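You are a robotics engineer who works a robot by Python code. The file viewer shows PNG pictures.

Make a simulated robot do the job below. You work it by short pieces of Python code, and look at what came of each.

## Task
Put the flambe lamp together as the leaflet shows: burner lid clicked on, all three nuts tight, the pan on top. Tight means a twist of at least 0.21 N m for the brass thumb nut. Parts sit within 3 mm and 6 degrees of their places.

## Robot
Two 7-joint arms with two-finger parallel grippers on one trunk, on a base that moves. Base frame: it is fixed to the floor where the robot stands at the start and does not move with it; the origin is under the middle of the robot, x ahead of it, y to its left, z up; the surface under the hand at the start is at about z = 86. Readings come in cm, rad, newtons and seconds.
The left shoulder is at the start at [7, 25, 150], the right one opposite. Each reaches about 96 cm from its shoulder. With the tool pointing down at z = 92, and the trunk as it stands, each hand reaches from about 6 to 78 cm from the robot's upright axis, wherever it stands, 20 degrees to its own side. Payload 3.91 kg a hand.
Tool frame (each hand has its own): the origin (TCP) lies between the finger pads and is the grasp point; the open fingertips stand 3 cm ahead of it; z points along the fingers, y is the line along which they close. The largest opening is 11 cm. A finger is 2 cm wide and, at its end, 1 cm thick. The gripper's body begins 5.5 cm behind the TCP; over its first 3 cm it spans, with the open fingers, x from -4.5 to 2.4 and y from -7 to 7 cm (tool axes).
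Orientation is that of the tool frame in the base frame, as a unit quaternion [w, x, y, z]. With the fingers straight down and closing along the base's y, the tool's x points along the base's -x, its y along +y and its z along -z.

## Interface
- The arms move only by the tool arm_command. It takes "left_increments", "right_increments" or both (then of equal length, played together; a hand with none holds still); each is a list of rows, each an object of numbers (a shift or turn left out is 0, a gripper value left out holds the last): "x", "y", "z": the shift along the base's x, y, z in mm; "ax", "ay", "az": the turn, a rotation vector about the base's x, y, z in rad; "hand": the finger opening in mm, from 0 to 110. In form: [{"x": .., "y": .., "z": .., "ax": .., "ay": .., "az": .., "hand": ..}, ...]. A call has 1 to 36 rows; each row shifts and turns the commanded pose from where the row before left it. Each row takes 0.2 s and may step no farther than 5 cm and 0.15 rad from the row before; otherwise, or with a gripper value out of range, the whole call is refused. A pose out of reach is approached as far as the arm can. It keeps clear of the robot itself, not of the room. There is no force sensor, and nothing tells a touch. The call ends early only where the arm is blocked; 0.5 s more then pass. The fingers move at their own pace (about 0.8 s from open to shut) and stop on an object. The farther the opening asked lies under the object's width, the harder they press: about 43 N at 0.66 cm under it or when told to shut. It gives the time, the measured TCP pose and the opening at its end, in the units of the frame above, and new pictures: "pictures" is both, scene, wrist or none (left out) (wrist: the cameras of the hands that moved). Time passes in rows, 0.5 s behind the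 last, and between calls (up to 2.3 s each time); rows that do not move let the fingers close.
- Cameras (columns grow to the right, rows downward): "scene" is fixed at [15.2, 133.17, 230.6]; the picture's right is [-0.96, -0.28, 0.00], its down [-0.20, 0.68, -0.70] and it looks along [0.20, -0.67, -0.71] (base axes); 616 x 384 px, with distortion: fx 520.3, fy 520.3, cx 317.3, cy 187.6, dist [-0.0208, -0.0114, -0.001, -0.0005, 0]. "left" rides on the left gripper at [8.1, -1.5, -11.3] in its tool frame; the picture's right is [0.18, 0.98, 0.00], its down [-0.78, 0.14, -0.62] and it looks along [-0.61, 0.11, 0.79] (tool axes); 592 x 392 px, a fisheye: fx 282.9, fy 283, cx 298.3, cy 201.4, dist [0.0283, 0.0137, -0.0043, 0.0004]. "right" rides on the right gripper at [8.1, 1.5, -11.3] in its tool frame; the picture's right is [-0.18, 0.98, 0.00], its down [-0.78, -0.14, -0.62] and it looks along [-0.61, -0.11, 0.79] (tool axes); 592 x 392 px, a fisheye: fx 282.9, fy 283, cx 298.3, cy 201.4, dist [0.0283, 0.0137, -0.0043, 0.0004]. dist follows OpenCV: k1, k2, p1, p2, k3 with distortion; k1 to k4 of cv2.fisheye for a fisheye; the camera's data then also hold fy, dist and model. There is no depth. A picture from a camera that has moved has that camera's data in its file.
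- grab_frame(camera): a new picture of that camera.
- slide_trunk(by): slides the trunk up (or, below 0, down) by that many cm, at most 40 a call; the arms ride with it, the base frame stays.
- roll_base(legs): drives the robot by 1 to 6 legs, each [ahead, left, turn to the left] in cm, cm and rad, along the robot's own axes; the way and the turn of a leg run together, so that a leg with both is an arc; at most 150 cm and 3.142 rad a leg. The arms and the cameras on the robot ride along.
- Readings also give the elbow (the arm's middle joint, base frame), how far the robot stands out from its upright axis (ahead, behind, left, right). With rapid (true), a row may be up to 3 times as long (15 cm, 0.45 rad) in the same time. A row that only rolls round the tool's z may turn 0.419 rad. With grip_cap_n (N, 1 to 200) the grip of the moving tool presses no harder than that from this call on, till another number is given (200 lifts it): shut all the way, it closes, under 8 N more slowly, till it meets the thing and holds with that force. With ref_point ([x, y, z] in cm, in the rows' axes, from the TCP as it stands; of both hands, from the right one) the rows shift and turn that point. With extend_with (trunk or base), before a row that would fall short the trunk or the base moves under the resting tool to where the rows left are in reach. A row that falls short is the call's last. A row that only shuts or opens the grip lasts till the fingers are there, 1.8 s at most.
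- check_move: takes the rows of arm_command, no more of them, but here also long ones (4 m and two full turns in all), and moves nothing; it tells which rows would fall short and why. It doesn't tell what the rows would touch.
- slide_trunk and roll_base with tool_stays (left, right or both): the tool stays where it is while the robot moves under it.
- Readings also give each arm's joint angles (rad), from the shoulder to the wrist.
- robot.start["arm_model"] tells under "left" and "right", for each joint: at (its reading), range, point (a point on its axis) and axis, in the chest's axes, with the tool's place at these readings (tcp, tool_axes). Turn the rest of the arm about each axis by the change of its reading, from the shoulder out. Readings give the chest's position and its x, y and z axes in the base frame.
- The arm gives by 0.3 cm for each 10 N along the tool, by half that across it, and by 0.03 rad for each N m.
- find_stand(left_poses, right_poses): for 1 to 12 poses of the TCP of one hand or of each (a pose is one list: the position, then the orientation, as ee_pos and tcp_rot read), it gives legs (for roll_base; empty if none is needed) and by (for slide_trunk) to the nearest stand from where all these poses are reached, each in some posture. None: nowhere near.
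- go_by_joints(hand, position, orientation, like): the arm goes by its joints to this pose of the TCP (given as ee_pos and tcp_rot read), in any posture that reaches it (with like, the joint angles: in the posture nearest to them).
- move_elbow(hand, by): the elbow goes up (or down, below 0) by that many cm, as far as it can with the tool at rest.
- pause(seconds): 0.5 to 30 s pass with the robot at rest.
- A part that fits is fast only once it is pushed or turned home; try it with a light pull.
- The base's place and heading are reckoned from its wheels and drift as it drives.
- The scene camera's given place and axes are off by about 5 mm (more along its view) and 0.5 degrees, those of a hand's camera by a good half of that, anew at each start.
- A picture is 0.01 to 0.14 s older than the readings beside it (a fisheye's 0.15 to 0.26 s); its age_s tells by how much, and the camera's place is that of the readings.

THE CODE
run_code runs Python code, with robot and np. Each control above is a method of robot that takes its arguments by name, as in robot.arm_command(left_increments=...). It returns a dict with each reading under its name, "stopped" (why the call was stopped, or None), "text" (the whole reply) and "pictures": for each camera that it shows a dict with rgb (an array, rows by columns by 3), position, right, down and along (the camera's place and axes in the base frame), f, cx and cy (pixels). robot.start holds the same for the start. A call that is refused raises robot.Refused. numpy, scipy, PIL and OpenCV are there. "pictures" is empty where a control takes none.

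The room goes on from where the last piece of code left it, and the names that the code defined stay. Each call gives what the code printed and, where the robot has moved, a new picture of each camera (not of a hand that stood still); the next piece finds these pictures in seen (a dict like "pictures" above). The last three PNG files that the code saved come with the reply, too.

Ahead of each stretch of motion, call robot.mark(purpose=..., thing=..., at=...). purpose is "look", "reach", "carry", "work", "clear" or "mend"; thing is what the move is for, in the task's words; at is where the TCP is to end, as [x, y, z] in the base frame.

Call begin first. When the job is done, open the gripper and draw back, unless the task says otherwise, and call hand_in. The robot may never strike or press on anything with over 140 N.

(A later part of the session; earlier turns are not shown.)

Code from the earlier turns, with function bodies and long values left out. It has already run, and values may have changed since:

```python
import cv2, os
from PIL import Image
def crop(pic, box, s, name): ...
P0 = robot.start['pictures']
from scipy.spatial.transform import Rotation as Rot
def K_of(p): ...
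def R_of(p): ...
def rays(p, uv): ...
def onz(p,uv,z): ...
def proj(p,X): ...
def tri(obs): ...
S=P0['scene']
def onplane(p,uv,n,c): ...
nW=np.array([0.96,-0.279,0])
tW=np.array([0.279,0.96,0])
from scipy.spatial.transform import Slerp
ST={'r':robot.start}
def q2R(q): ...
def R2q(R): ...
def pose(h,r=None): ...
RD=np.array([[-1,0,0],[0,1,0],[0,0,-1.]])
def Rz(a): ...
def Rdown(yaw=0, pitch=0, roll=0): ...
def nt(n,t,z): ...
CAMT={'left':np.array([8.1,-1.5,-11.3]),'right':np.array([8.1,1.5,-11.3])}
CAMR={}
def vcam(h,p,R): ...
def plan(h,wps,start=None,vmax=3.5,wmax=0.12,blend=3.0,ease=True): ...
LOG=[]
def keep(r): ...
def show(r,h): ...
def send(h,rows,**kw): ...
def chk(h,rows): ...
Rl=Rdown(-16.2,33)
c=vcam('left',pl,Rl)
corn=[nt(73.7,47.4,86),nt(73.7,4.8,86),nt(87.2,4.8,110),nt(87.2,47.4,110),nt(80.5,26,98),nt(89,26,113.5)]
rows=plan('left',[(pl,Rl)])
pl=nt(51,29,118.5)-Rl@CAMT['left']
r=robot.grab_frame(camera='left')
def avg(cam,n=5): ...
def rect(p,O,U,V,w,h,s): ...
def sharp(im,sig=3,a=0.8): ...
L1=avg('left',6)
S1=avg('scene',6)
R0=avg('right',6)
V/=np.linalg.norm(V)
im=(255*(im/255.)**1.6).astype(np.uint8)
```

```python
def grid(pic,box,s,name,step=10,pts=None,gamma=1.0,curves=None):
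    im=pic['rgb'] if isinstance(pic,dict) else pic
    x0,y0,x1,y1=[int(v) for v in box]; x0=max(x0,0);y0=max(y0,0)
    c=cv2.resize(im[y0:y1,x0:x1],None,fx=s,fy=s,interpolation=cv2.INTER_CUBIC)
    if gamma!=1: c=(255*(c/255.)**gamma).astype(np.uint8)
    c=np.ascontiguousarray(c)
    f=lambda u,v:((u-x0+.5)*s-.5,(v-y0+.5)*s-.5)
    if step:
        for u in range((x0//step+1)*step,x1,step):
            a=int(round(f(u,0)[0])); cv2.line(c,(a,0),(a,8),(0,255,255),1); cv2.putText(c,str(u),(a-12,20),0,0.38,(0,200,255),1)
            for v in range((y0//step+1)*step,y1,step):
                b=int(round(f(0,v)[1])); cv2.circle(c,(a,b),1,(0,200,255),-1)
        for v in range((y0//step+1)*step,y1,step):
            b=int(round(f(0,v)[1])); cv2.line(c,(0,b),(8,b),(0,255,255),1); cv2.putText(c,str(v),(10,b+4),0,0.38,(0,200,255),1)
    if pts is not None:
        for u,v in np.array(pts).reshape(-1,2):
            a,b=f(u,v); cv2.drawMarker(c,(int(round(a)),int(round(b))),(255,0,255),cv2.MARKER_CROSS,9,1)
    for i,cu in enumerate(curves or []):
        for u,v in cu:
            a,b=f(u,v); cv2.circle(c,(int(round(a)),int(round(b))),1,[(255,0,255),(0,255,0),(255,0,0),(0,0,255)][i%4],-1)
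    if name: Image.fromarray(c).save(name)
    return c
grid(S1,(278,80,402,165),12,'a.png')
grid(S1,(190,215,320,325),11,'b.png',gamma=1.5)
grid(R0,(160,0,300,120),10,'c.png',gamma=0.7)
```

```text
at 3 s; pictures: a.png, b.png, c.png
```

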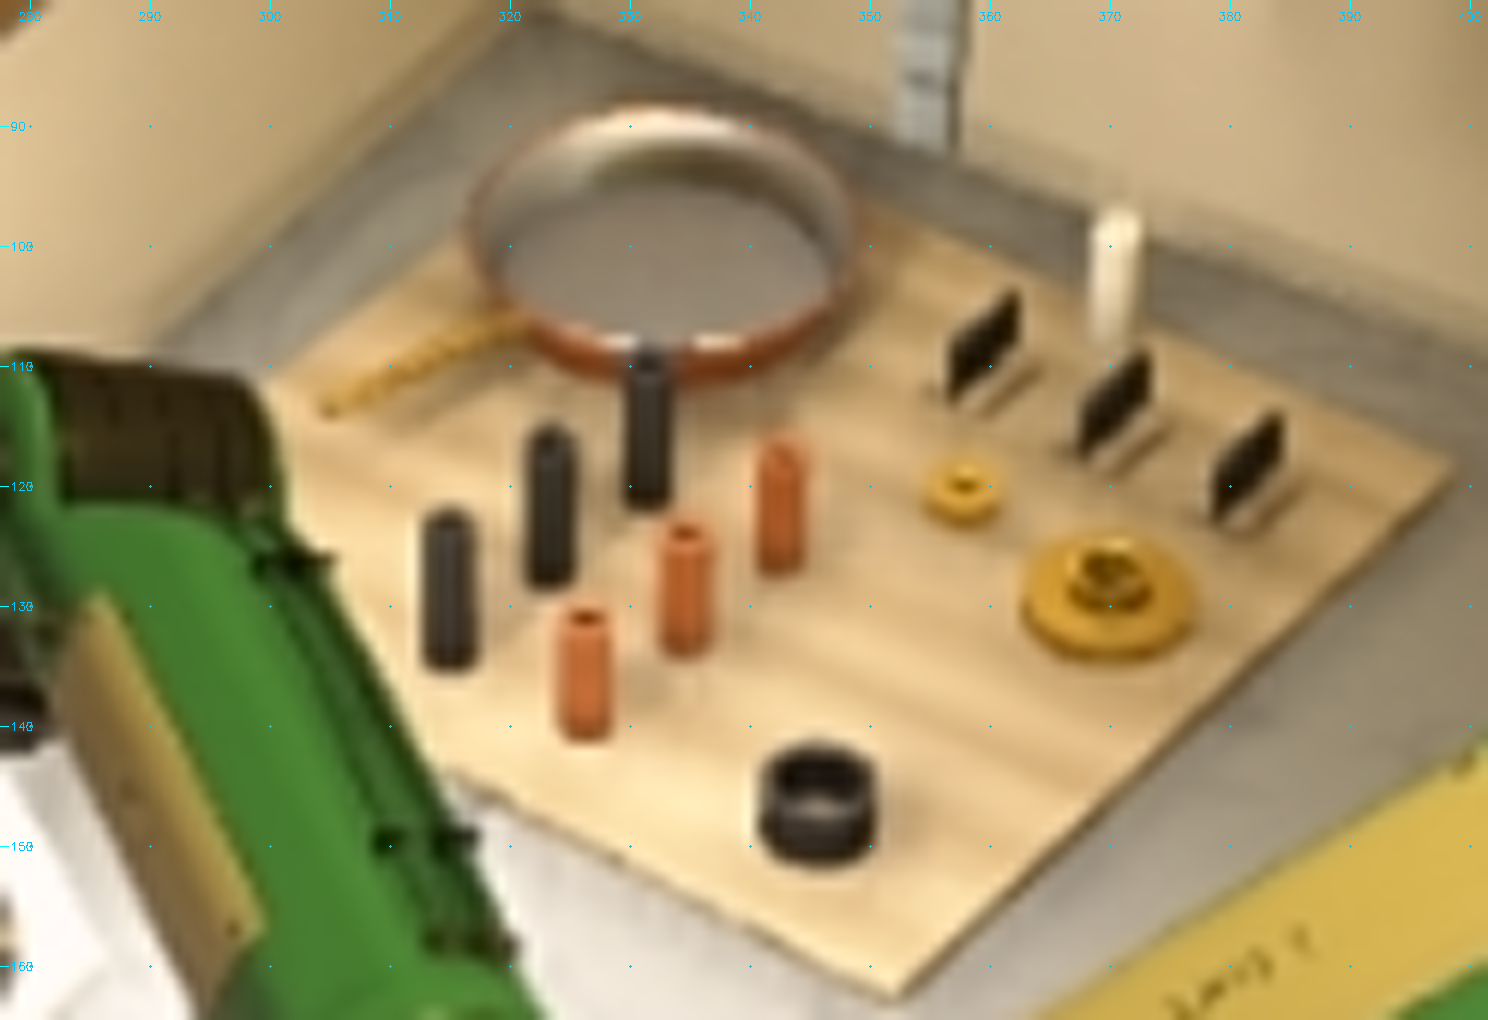

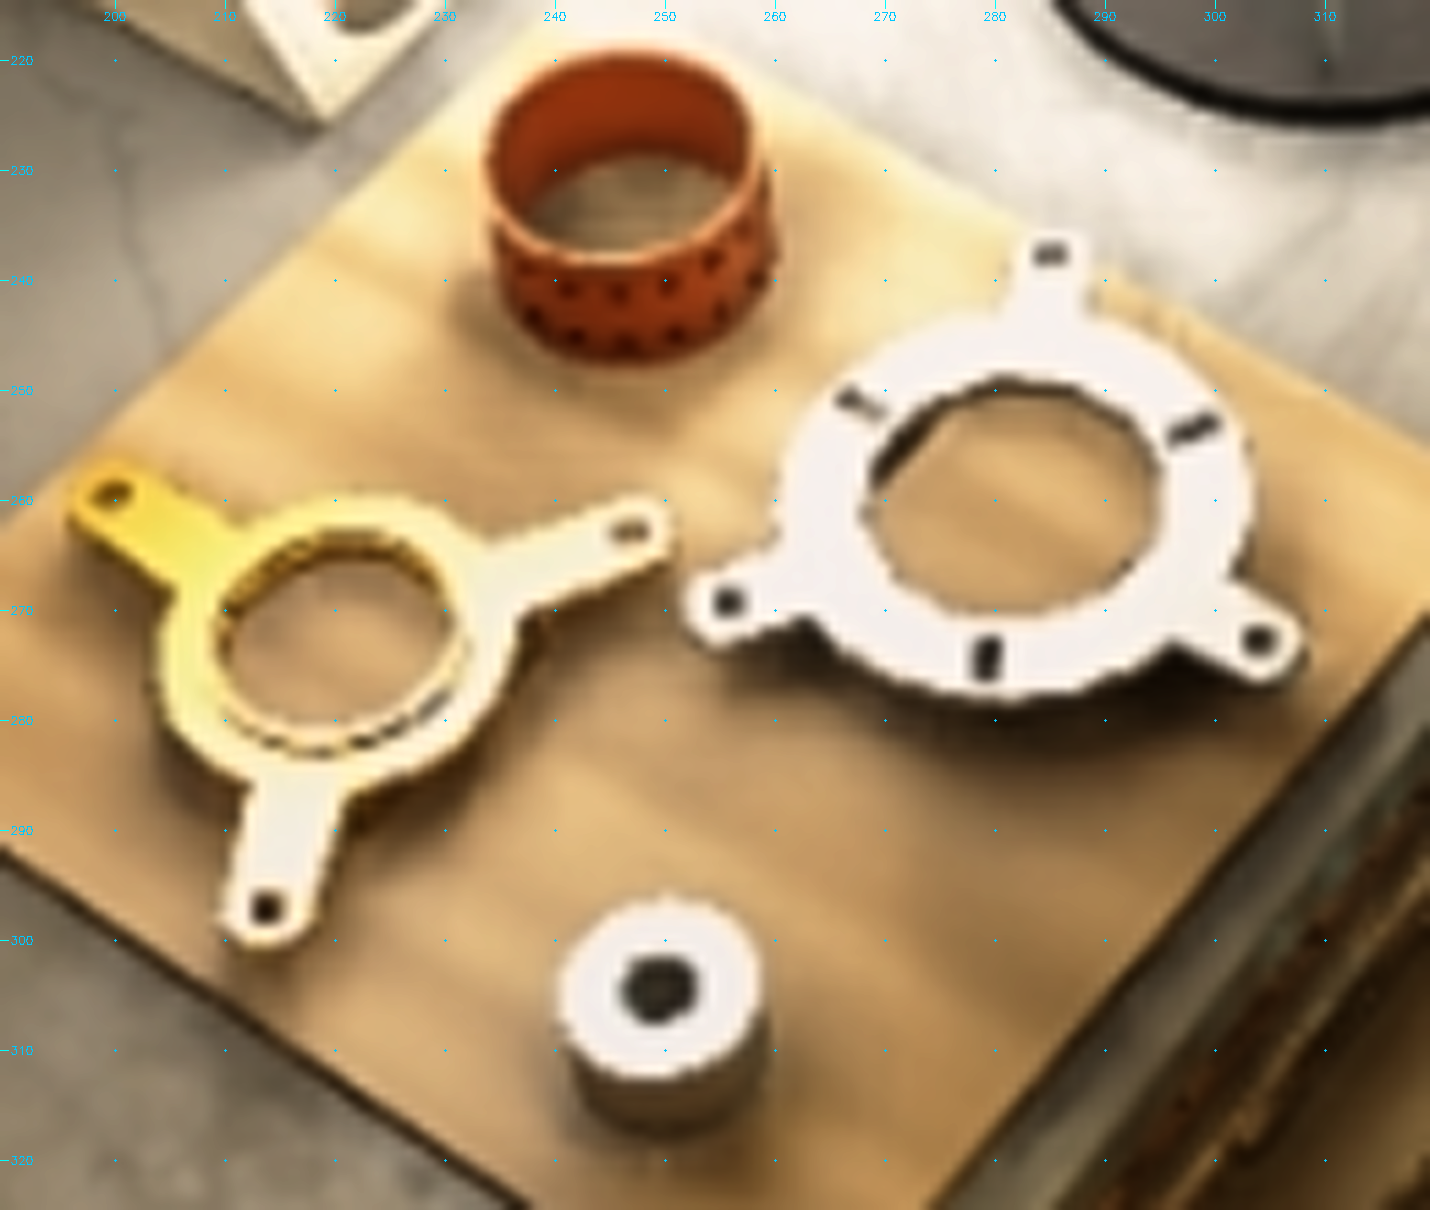

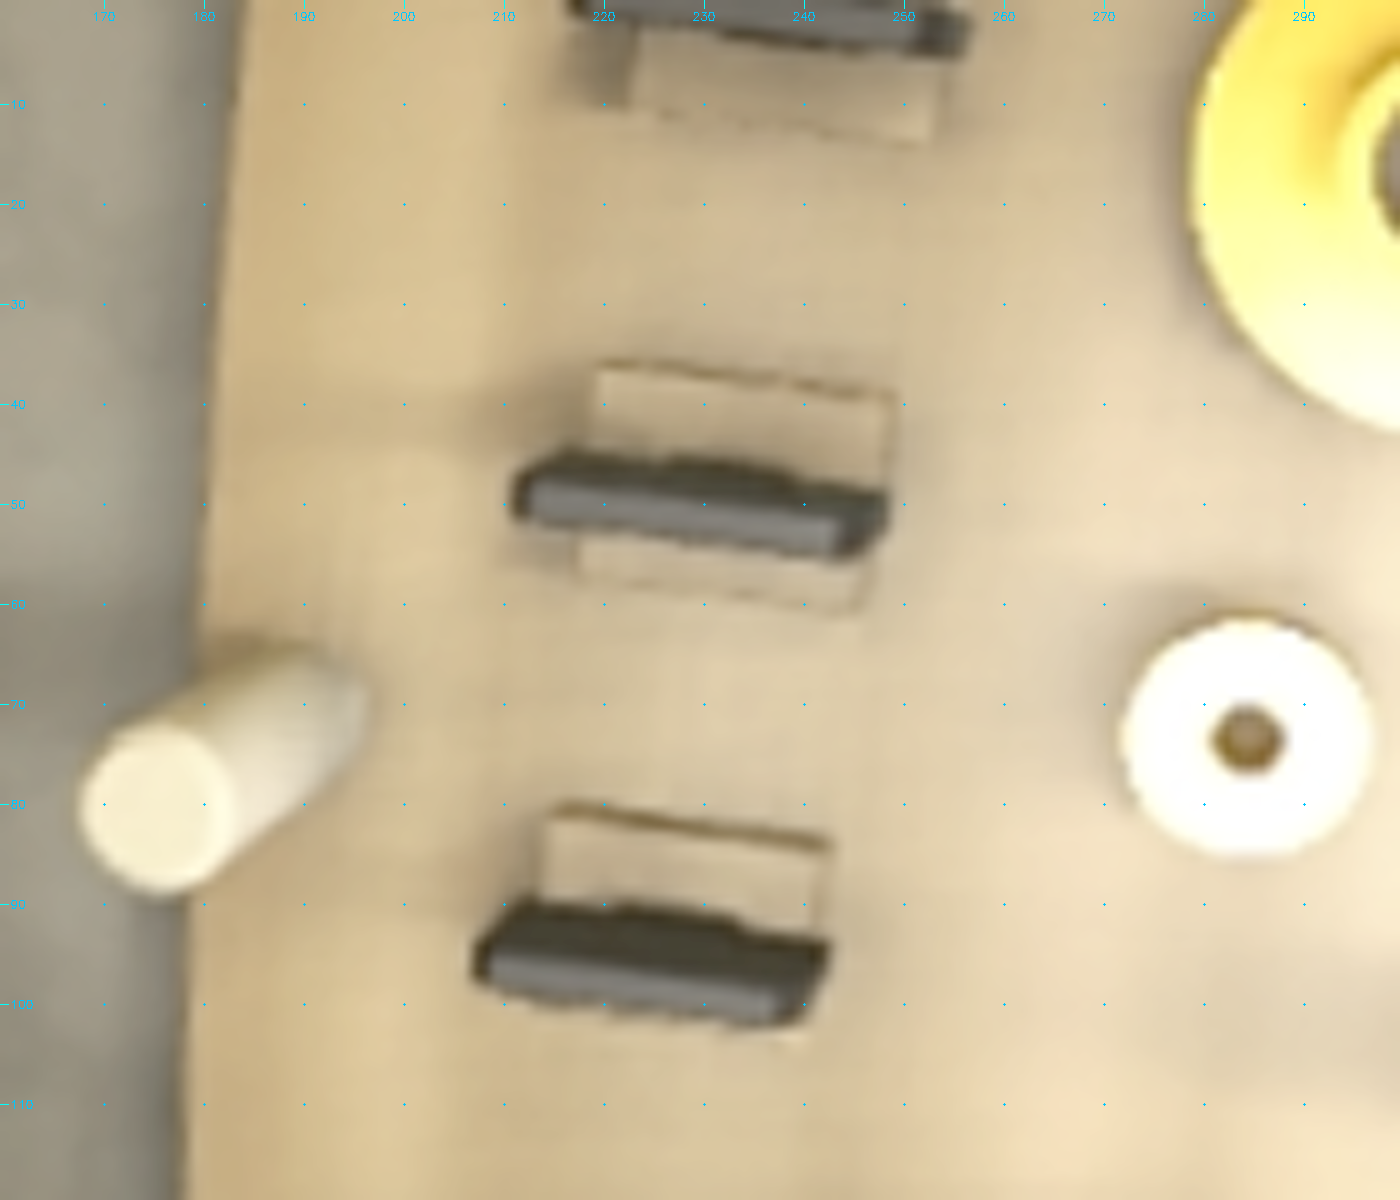

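```python
L0=dict(P0['left']); L0['tcp']=pose('left',robot.start); L0['hand']='left'
grid(R0,(270,0,480,225),6,'a.png',gamma=1.2)
grid(L0,(0,25,130,245),6,'b.png',gamma=0.9)
grid(L0,(190,80,360,235),8,'c.png')
```

```text
at 3 s; pictures: a.png, b.png, c.png
```

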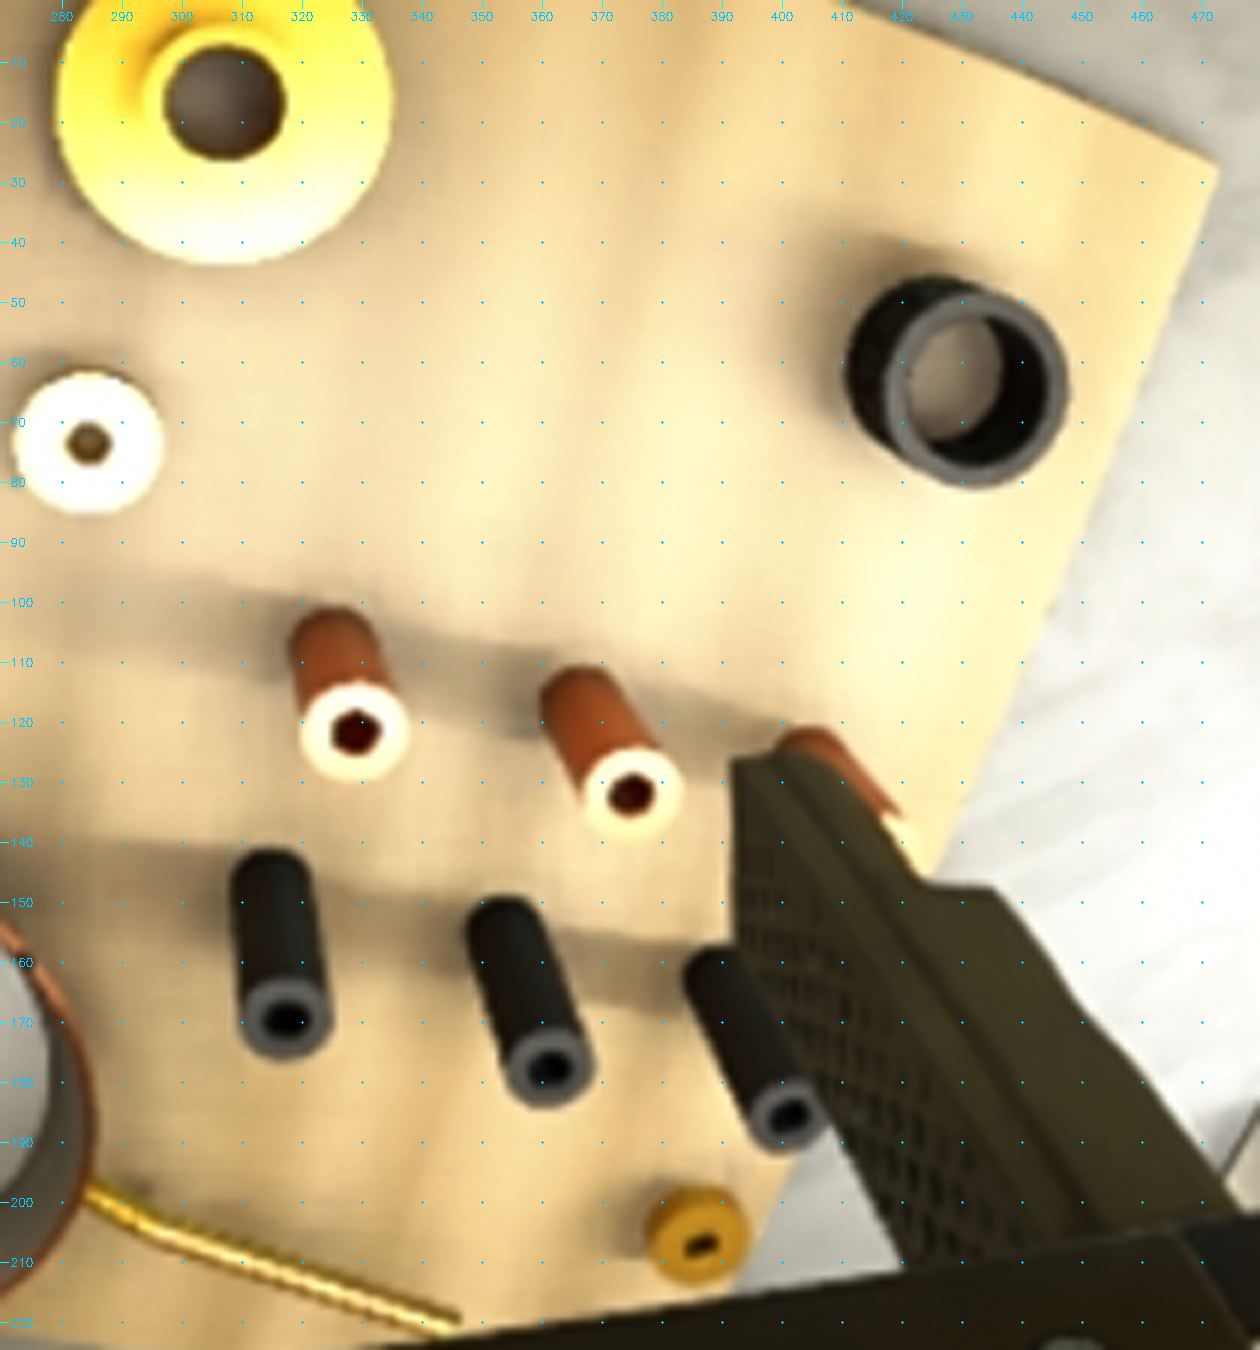

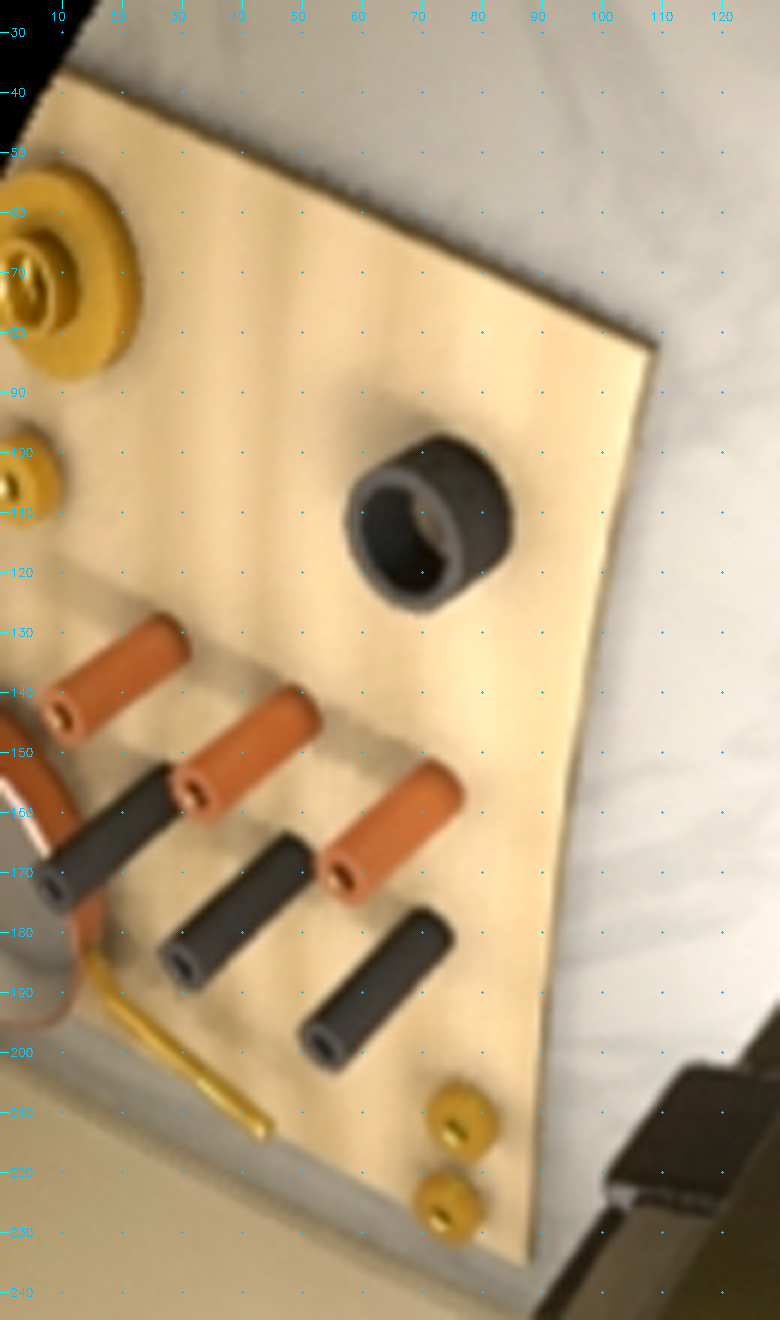

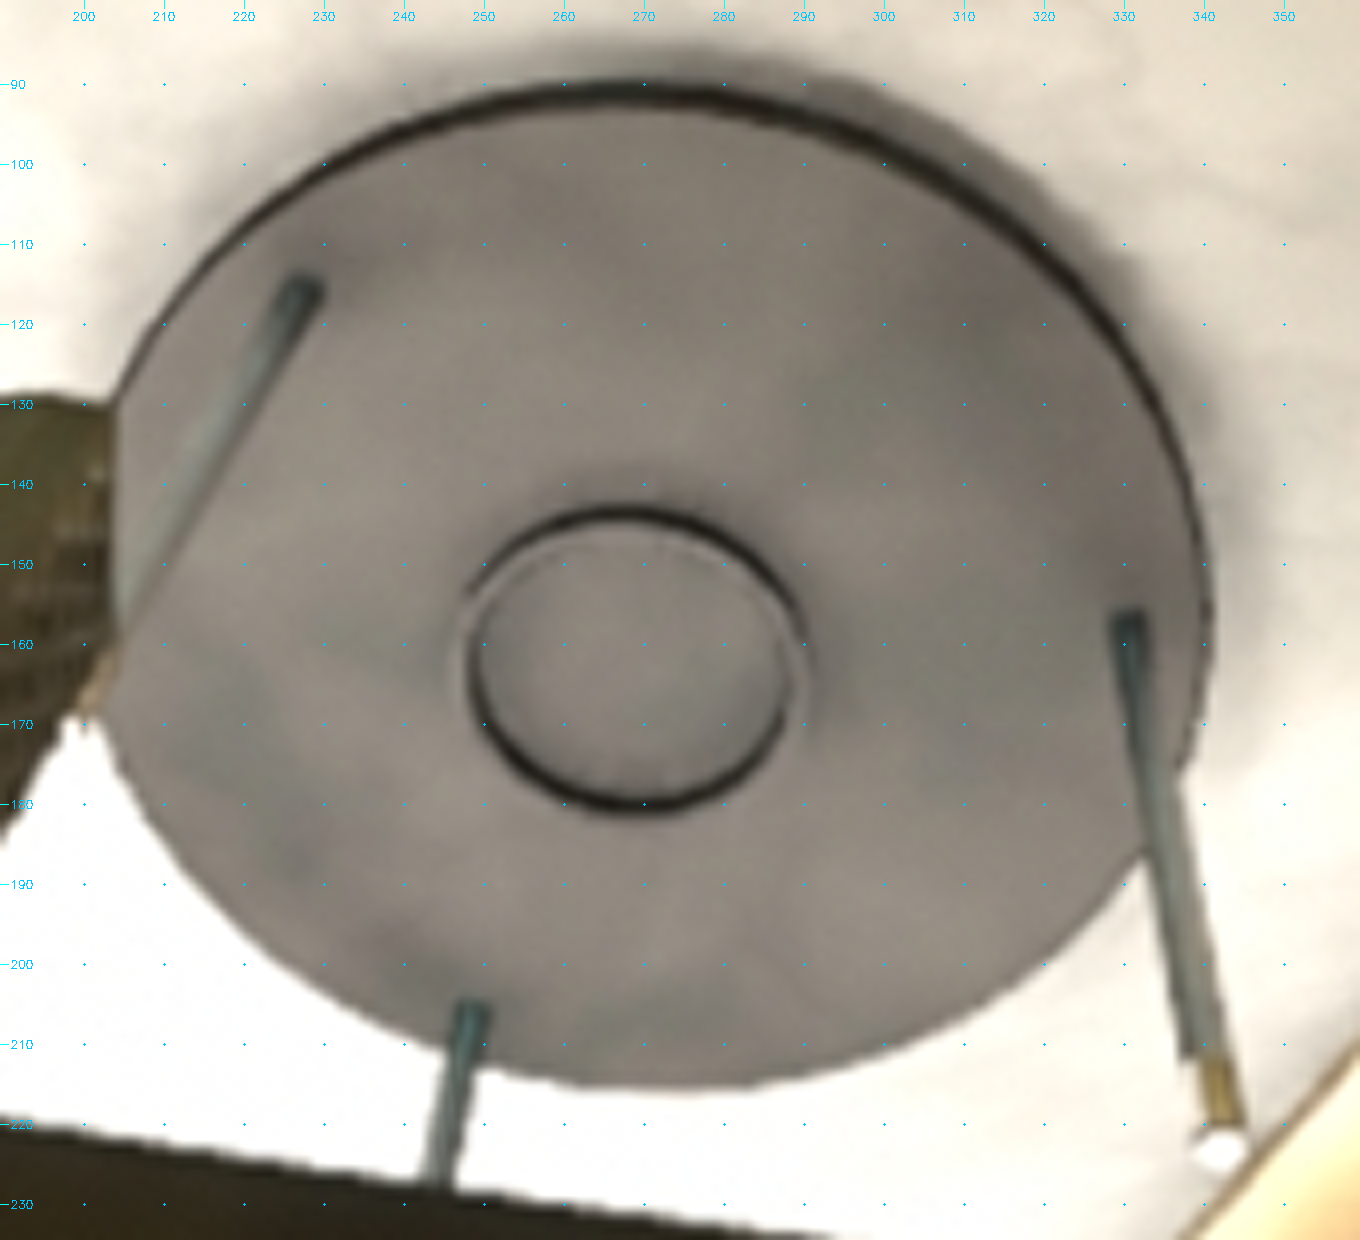

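```python
grid(S,(275,155,345,235),14,'a.png',gamma=1.5)
grid(L0,(330,100,570,280),6,'b.png',gamma=1.0)
c1=grid(L1,(0,0,110,90),7,None); c2=grid(L1,(382,0,592,90),7,None)
Image.fromarray(np.concatenate([np.pad(c1,((0,0),(0,700),(0,0))),c2],0)).save('c.png')
```

```text
at 3 s; pictures: a.png, b.png, c.png
```

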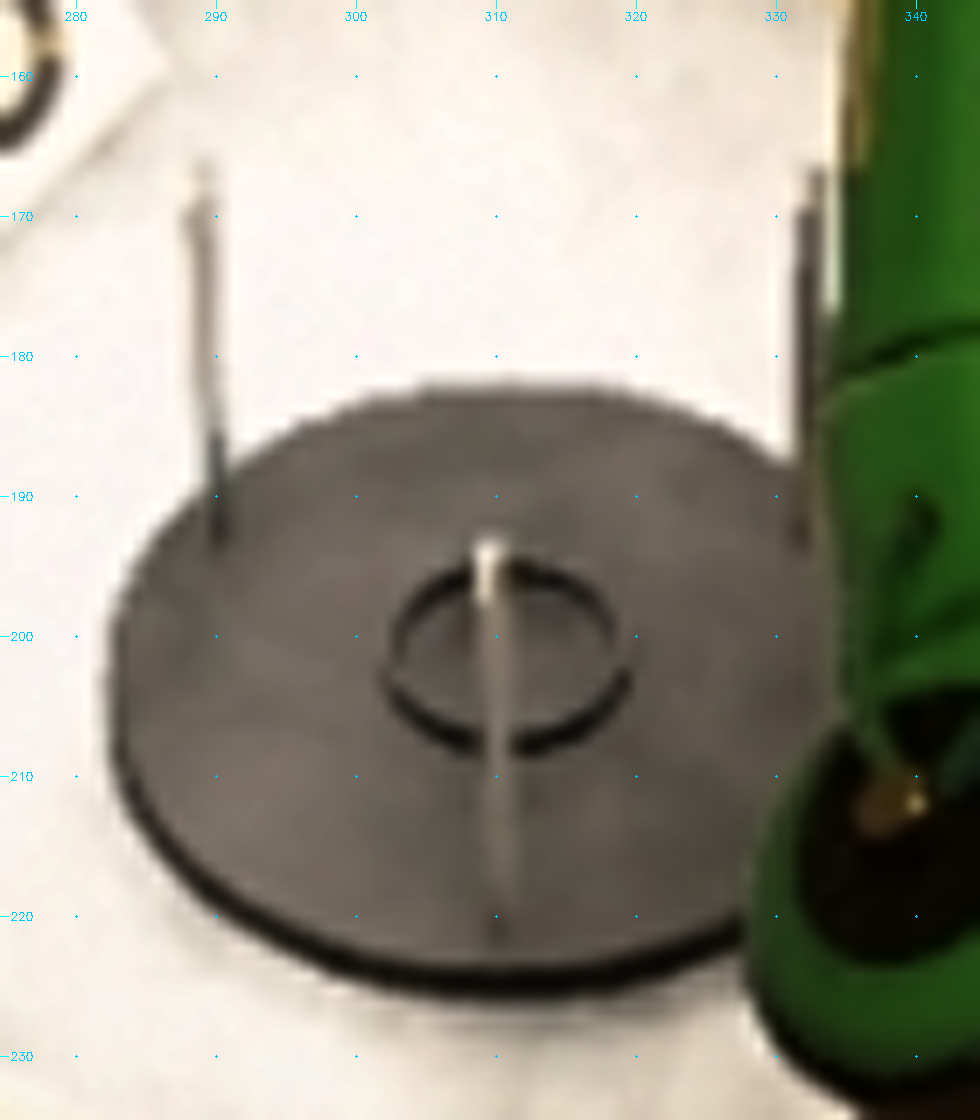

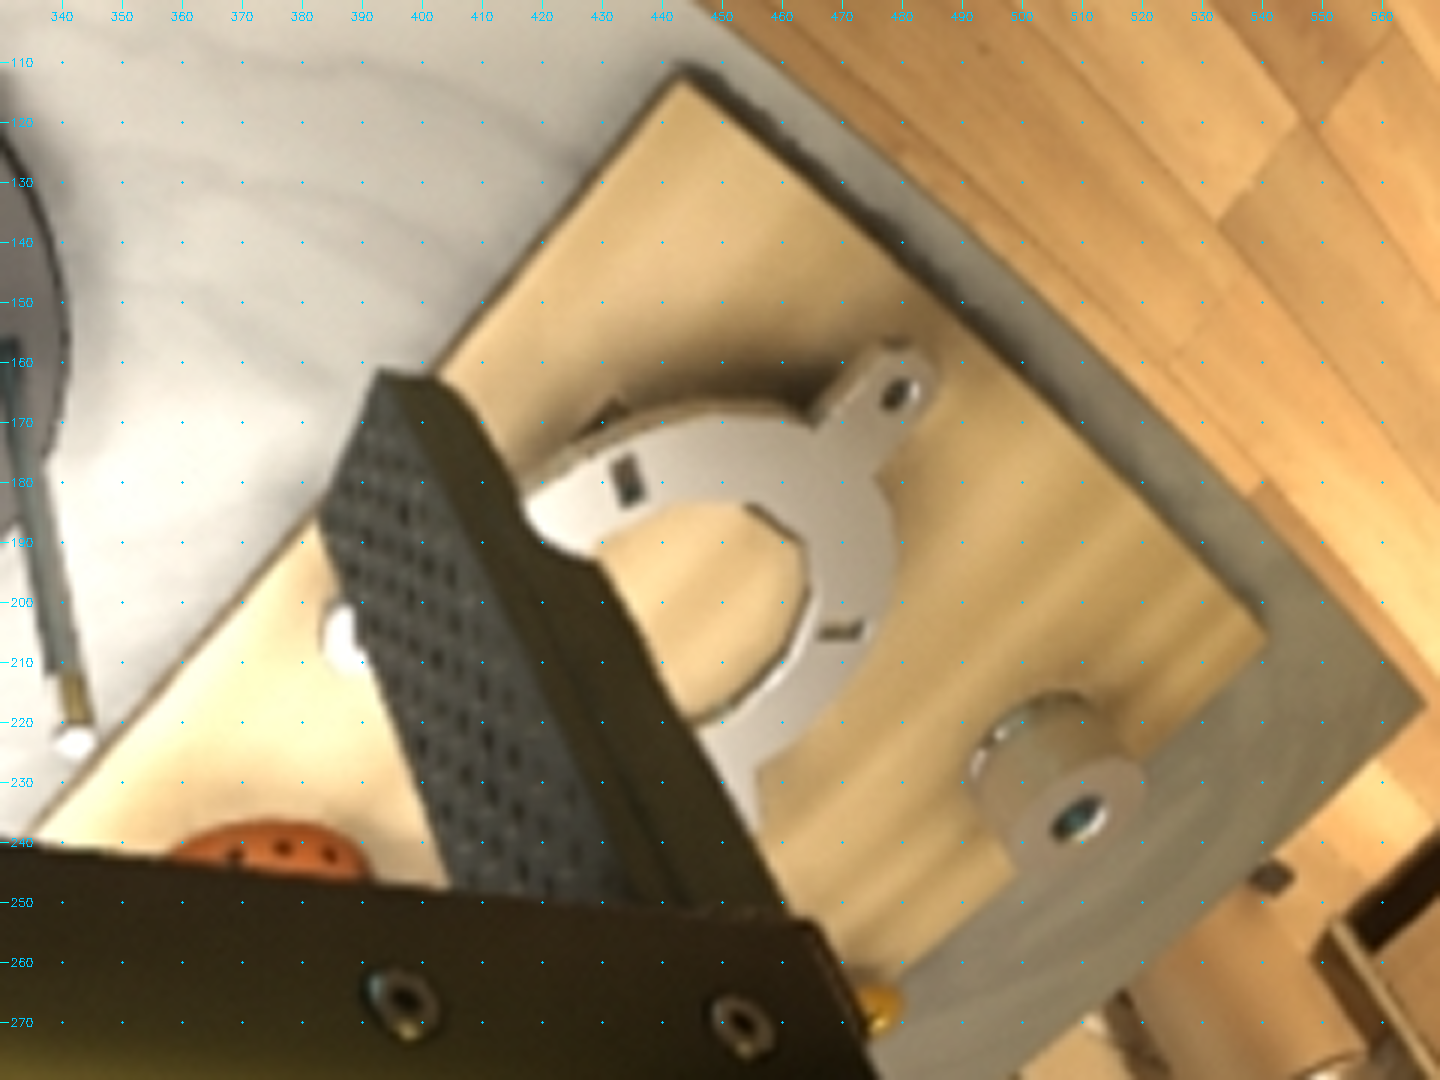

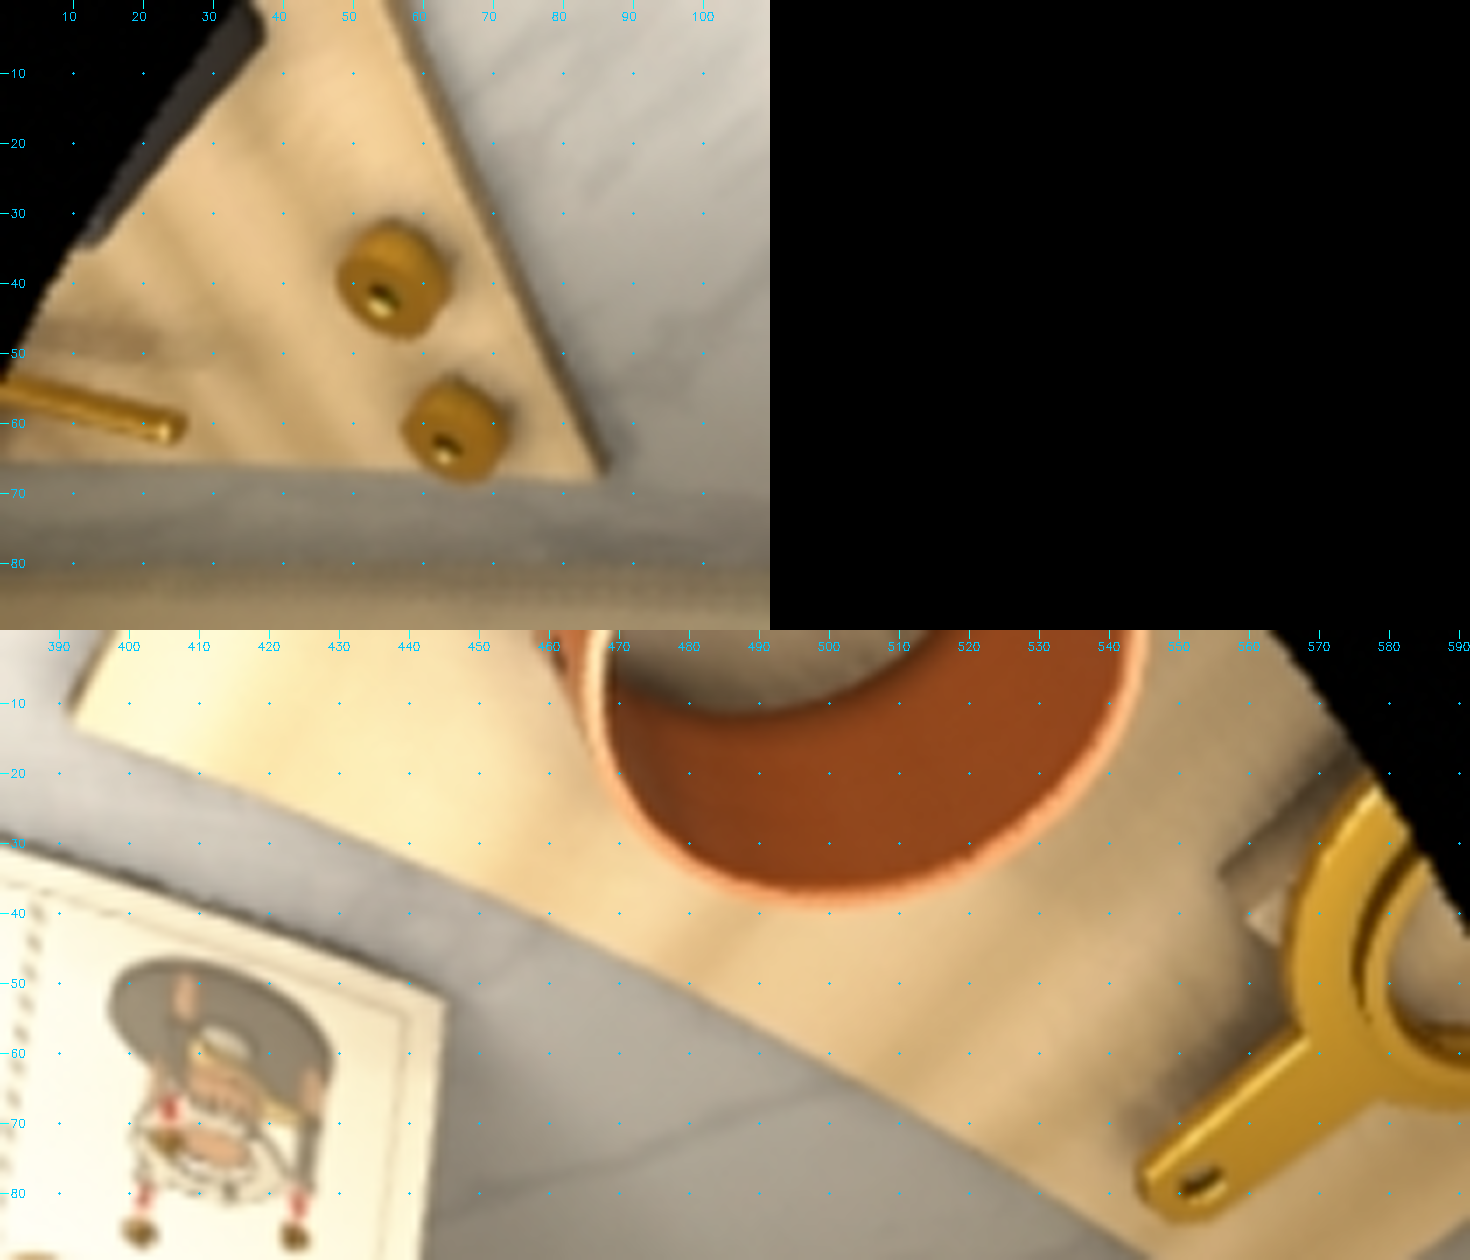

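```python
from scipy.optimize import least_squares
VIEWS={'S':S1,'R0':R0,'L0':L0,'L1':L1}
OBS={
'S':dict(cu1=(326.3,130.9),cu2=(334.6,123.8),cu3=(342.5,117.3),bk1=(314.9,123.4),bk2=(323.3,116.4),bk3=(331.4,109.8),nut3=(357.8,119.8),lid=(369.8,126.9),collar=(345.6,144.7),wick=(370.5,97.8),
  rFL=(352.2,162.4),rBL=(281.5,126.3),nut2=(290.3,122.2),nut1=(298.8,127.7),At=(309.4,193.6),Ab=(310.2,221.3),Bb=(290.0,193.4),Cb=(331.7,193.3),tank=(249.4,304.5),
  th1=(304.0,272.6),ts1=(298.0,253.6),ts2=(279.2,274.3),sp1=(199.8,259.3),lFR=(327.4,261.6),lFL=(261.2,339.2),leaf=(219.0,225.6)),
'R0':dict(cu3=(329.0,121.5),cu2=(374.8,131.9),bk3=(317.2,169.3),bk2=(361.2,177.6),bk1=(401.0,185.5),nut3=(284.4,73.4),lid=(307.0,16.6),collar=(432.3,64.3),wick=(175.5,80.3),nut1=(386.4,206.8),rFL=(472.8,27.3)),
'L0':dict(cu3=(9.8,144),cu2=(32.2,156.8),cu1=(56.7,170.5),bk3=(8.5,172.6),bk2=(30.2,185.8),bk1=(53.8,199.0),nut1=(75.6,212.8),nut2=(73.4,226.6),collar=(66.6,114.5),nut3=(1.0,105.7),lid=(3.5,72.5),rFL=(108.6,83),rBL=(87.6,235.3),
  Ab=(330.4,157.6),At=(342.0,223.0),Bb=(248.3,206.0),Cb=(227.2,116.3),tank=(509.3,236.1),th1=(479.7,165.2),ts1=(434.2,179.8),ts2=(469.6,204.9),lFR=(443.3,113.0),lFL=(540.8,206)),
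'L1':dict(nut1=(54.3,42.3),nut2=(63.4,63.5),rBL=(85,68),sp1=(553.3,78.3),leaf=(445.2,52.8))}
CAL={k:np.zeros(6) for k in('scene','left','right')}
def cal(p,c=None,d=None):
    """camera with the mount correction applied"""
    k=p.get('hand','scene'); c=CAL[k] if c is None else c
    R=R_of(p); q=dict(p); M=R@Rot.from_rotvec(c[3:]).as_matrix(); pos=np.array(p['position'])+R@c[:3]
    if d is not None: M=Rot.from_rotvec(d[3:]).as_matrix()@M; pos=pos+d[:3]
    q.update(position=pos,right=M[:,0],down=M[:,1],along=M[:,2]); return q
PT={}; DV={}
SAMEZ=[['cu1','cu2','cu3'],['bk1','bk2','bk3'],['nut1','nut2','nut3'],['rFL','rBL','lFR','lFL'],['Ab','Bb','Cb'],['th1','ts1','ts2']]
def BA(verbose=True):
    names=sorted({n for o in OBS.values() for n in o if sum(n in oo for oo in OBS.values())>=2})
    for n in names:
        if n not in PT: PT[n]=tri([(cal(VIEWS[v]),o[n]) for v,o in OBS.items() if n in o])[0]
    hv=[v for v in OBS if 'hand' in VIEWS[v]]; ck=list(CAL)
    x0=np.r_[np.concatenate([CAL[k] for k in ck]),np.zeros(6*len(hv)),np.concatenate([PT[n] for n in names])]
    def un(x):
        C={k:x[6*i:6*i+6] for i,k in enumerate(ck)}; D={v:x[18+6*i:24+6*i] for i,v in enumerate(hv)}
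        Q=dict(zip(names,x[18+6*len(hv):].reshape(-1,3))); return C,D,Q
    def res(x,split=False):
        C,D,Q=un(x); out=[]; det={}
        for v,o in OBS.items():
            c=cal(VIEWS[v],C[VIEWS[v].get('hand','scene')],D.get(v)); ns=[n for n in o if n in Q]
            if not ns: continue
            e=proj(c,[Q[n] for n in ns])-np.array([o[n] for n in ns]); det[v]=dict(zip(ns,e)); out.append(e.ravel()/(0.3 if v[0]=='S' else 0.45))
        for k in ck: out.append(C[k]/(np.r_[.5,.5,.8,.009,.009,.009] if k=='scene' else np.r_[.25,.25,.35,.005,.005,.005]))
        for v in hv: out.append(D[v]/np.r_[.06,.06,.06,.002,.002,.002])
        for g in SAMEZ:
            z=np.array([Q[n][2] for n in g if n in Q])
            if len(z)>1: out.append((z-z.mean())/0.03)
        out+= [np.atleast_1d(f(Q,C)) for f in EXTRA]
        return det if split else np.concatenate(out)
    s=least_squares(res,x0,loss='soft_l1',f_scale=2.0,x_scale='jac'); C,D,Q=un(s.x); CAL.update(C); PT.update(Q); DV.update(D)
    if verbose:
        sd=np.sqrt(np.diag(np.linalg.pinv(s.jac.T@s.jac)))
        for i,k in enumerate(ck): print(k,C[k][:3],np.degrees(C[k][3:]),'sd',sd[6*i:6*i+3],np.degrees(sd[6*i+3:6*i+6]))
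        for v,d in res(s.x,True).items(): print(v,'rms %.2f'%np.sqrt(np.mean(np.square(list(d.values())))),{n:e.round(1).tolist() for n,e in d.items() if np.abs(e).max()>0.9}, (D[v][:3],np.degrees(D[v][3:])) if v in D else '')
    return Q
EXTRA=[]
Q=BA()
for n,x in Q.items(): print(n,x,'n,t %.1f %.1f'%(nW@x,tW@x))
```

```text
scene [ 0.07 -0.09  0.07] [-0.63 -0.05  0.27] sd [0.44 0.42 0.69] [0.12 0.13 0.21]
left [ 0.12  0.05 -0.04] [ 0.1  -0.29 -0.12] sd [0.21 0.19 0.21] [0.19 0.17 0.14]
right [-0.17  0.11 -0.06] [-0.01  0.01 -0.15] sd [0.23 0.2  0.22] [0.23 0.25 0.22]
S rms 0.18 {} 
R0 rms 0.09 {} (array([ 0.  , -0.01,  0.01]), array([-0.01,  0.  ,  0.02]))
L0 rms 0.21 {} (array([ 0.02,  0.02, -0.  ]), array([-0.01, -0.04,  0.08]))
L1 rms 0.12 {} (array([-0.02, -0.01, -0.  ]), array([ 0.03,  0.04, -0.1 ]))
Ab [52.04 16.77 87.02] n,t 45.3 30.6
At [ 52.01  16.75 101.43] n,t 45.3 30.6
Bb [63.42  5.51 87.02] n,t 59.3 23.0
Cb [48.12  1.24 87.02] n,t 45.8 14.6
bk1 [ 63.97 -30.33  92.87] n,t 69.9 -11.3
bk2 [ 61.84 -35.74  92.87] n,t 69.3 -17.1
bk3 [ 59.67 -41.15  92.87] n,t 68.8 -22.9
collar [ 49.15 -25.04  89.09] n,t 54.2 -10.3
cu1 [ 58.33 -28.11  91.77] n,t 63.8 -10.7
cu2 [ 56.21 -33.53  91.77] n,t 63.3 -16.5
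cu3 [ 54.07 -38.89  91.77] n,t 62.8 -22.3
lFL [52.96 65.13 86.57] n,t 32.7 77.3
lFR [41.42 31.65 86.54] n,t 30.9 41.9
leaf [83.   27.53 86.69] n,t 72.0 49.6
lid [ 42.04 -39.41  88.76] n,t 51.3 -26.1
nut1 [ 71.38 -31.1   88.22] n,t 77.2 -9.9
nut2 [ 76.   -33.59  88.22] n,t 82.3 -11.0
nut3 [ 48.3  -43.22  88.23] n,t 58.4 -28.0
rBL [ 79.69 -31.95  86.56] n,t 85.4 -8.4
rFL [ 44.75 -17.8   86.56] n,t 47.9 -4.6
sp1 [82.18 44.6  89.08] n,t 66.5 65.7
tank [59.51 56.87 90.27] n,t 41.3 71.2
th1 [47.   40.23 89.16] n,t 33.9 51.7
ts1 [51.3  33.34 89.15] n,t 40.0 46.3
ts2 [54.68 42.93 89.15] n,t 40.5 56.5
wick [ 45.34 -54.93  92.31] n,t 58.9 -40.1
at 3 s; pictures: none, as the robot has not moved
```

```python
Sc=cal(S1)
for n,uv in dict(cornerback=(321.5,80.5),wallR1=(350,91),wallR2=(400,108.5),wallR3=(430,120),ctrL=(93,287),front1=(237,383),front2=(345,243)).items():
    Y=onz(Sc,uv,86); print(n,Y,'n,t %.1f %.1f'%(nW@Y,tW@Y))
Rc=cal(R0)
for uv in [(137,20),(143,100),(158,185)]:
    Y=onz(Rc,uv,86); print(uv,Y,'n,t %.1f %.1f'%(nW@Y,tW@Y))
for uv in [(520,259),(600,291)]:
    Y=onz(Sc,uv,0); print('floor',uv,Y,'n,t %.1f %.1f'%(nW@Y,tW@Y))
p,R=pose('left'); print(R.T@(L1['position']-p), (R.T@R_of(L1)).T)
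r=chk('left',plan('left',[((56,50,104),Rdown(0),85),((59.5,56.9,91),Rdown(0))])); print({k:v for k,v in r.items() if k not in('pictures','text')})
grid(S1,(330,0,616,330),4,'a.png',step=20,gamma=0.8)
grid(R0,(0,0,220,260),5,'b.png',step=20,gamma=0.8)
```

```text
cornerback [ 72.45 -70.73  86.  ] n,t 89.3 -47.7
wallR1 [ 57.19 -66.12  86.  ] n,t 73.4 -47.5
wallR2 [ 32.24 -59.23  86.  ] n,t 47.5 -47.9
wallR3 [ 18.05 -54.65  86.  ] n,t 32.6 -47.4
ctrL [112.68  62.72  86.  ] n,t 90.7 91.6
front1 [54.98 79.52 86.  ] n,t 30.6 91.7
front2 [37.63 22.2  86.  ] n,t 29.9 31.8
(137, 20) [ 36.52 -60.6   86.  ] n,t 52.0 -48.0
(143, 100) [ 47.4 -64.   86. ] n,t 63.4 -48.2
(158, 185) [ 61.83 -68.17  86.  ] n,t 78.4 -48.2
floor (520, 259) [-43.55 -59.03   0.  ] n,t -25.3 -68.8
floor (600, 291) [-84.3  -49.15   0.  ] n,t -67.2 -70.7
[  8.08  -1.48 -11.31] [[ 0.18  0.98  0.  ]
 [-0.77  0.14 -0.62]
 [-0.61  0.11  0.79]]
18 rows: every row is in reach
{'stopped': None, 'every row is in reach': ''}
at 3 s; pictures: scene, a.png, b.png
```

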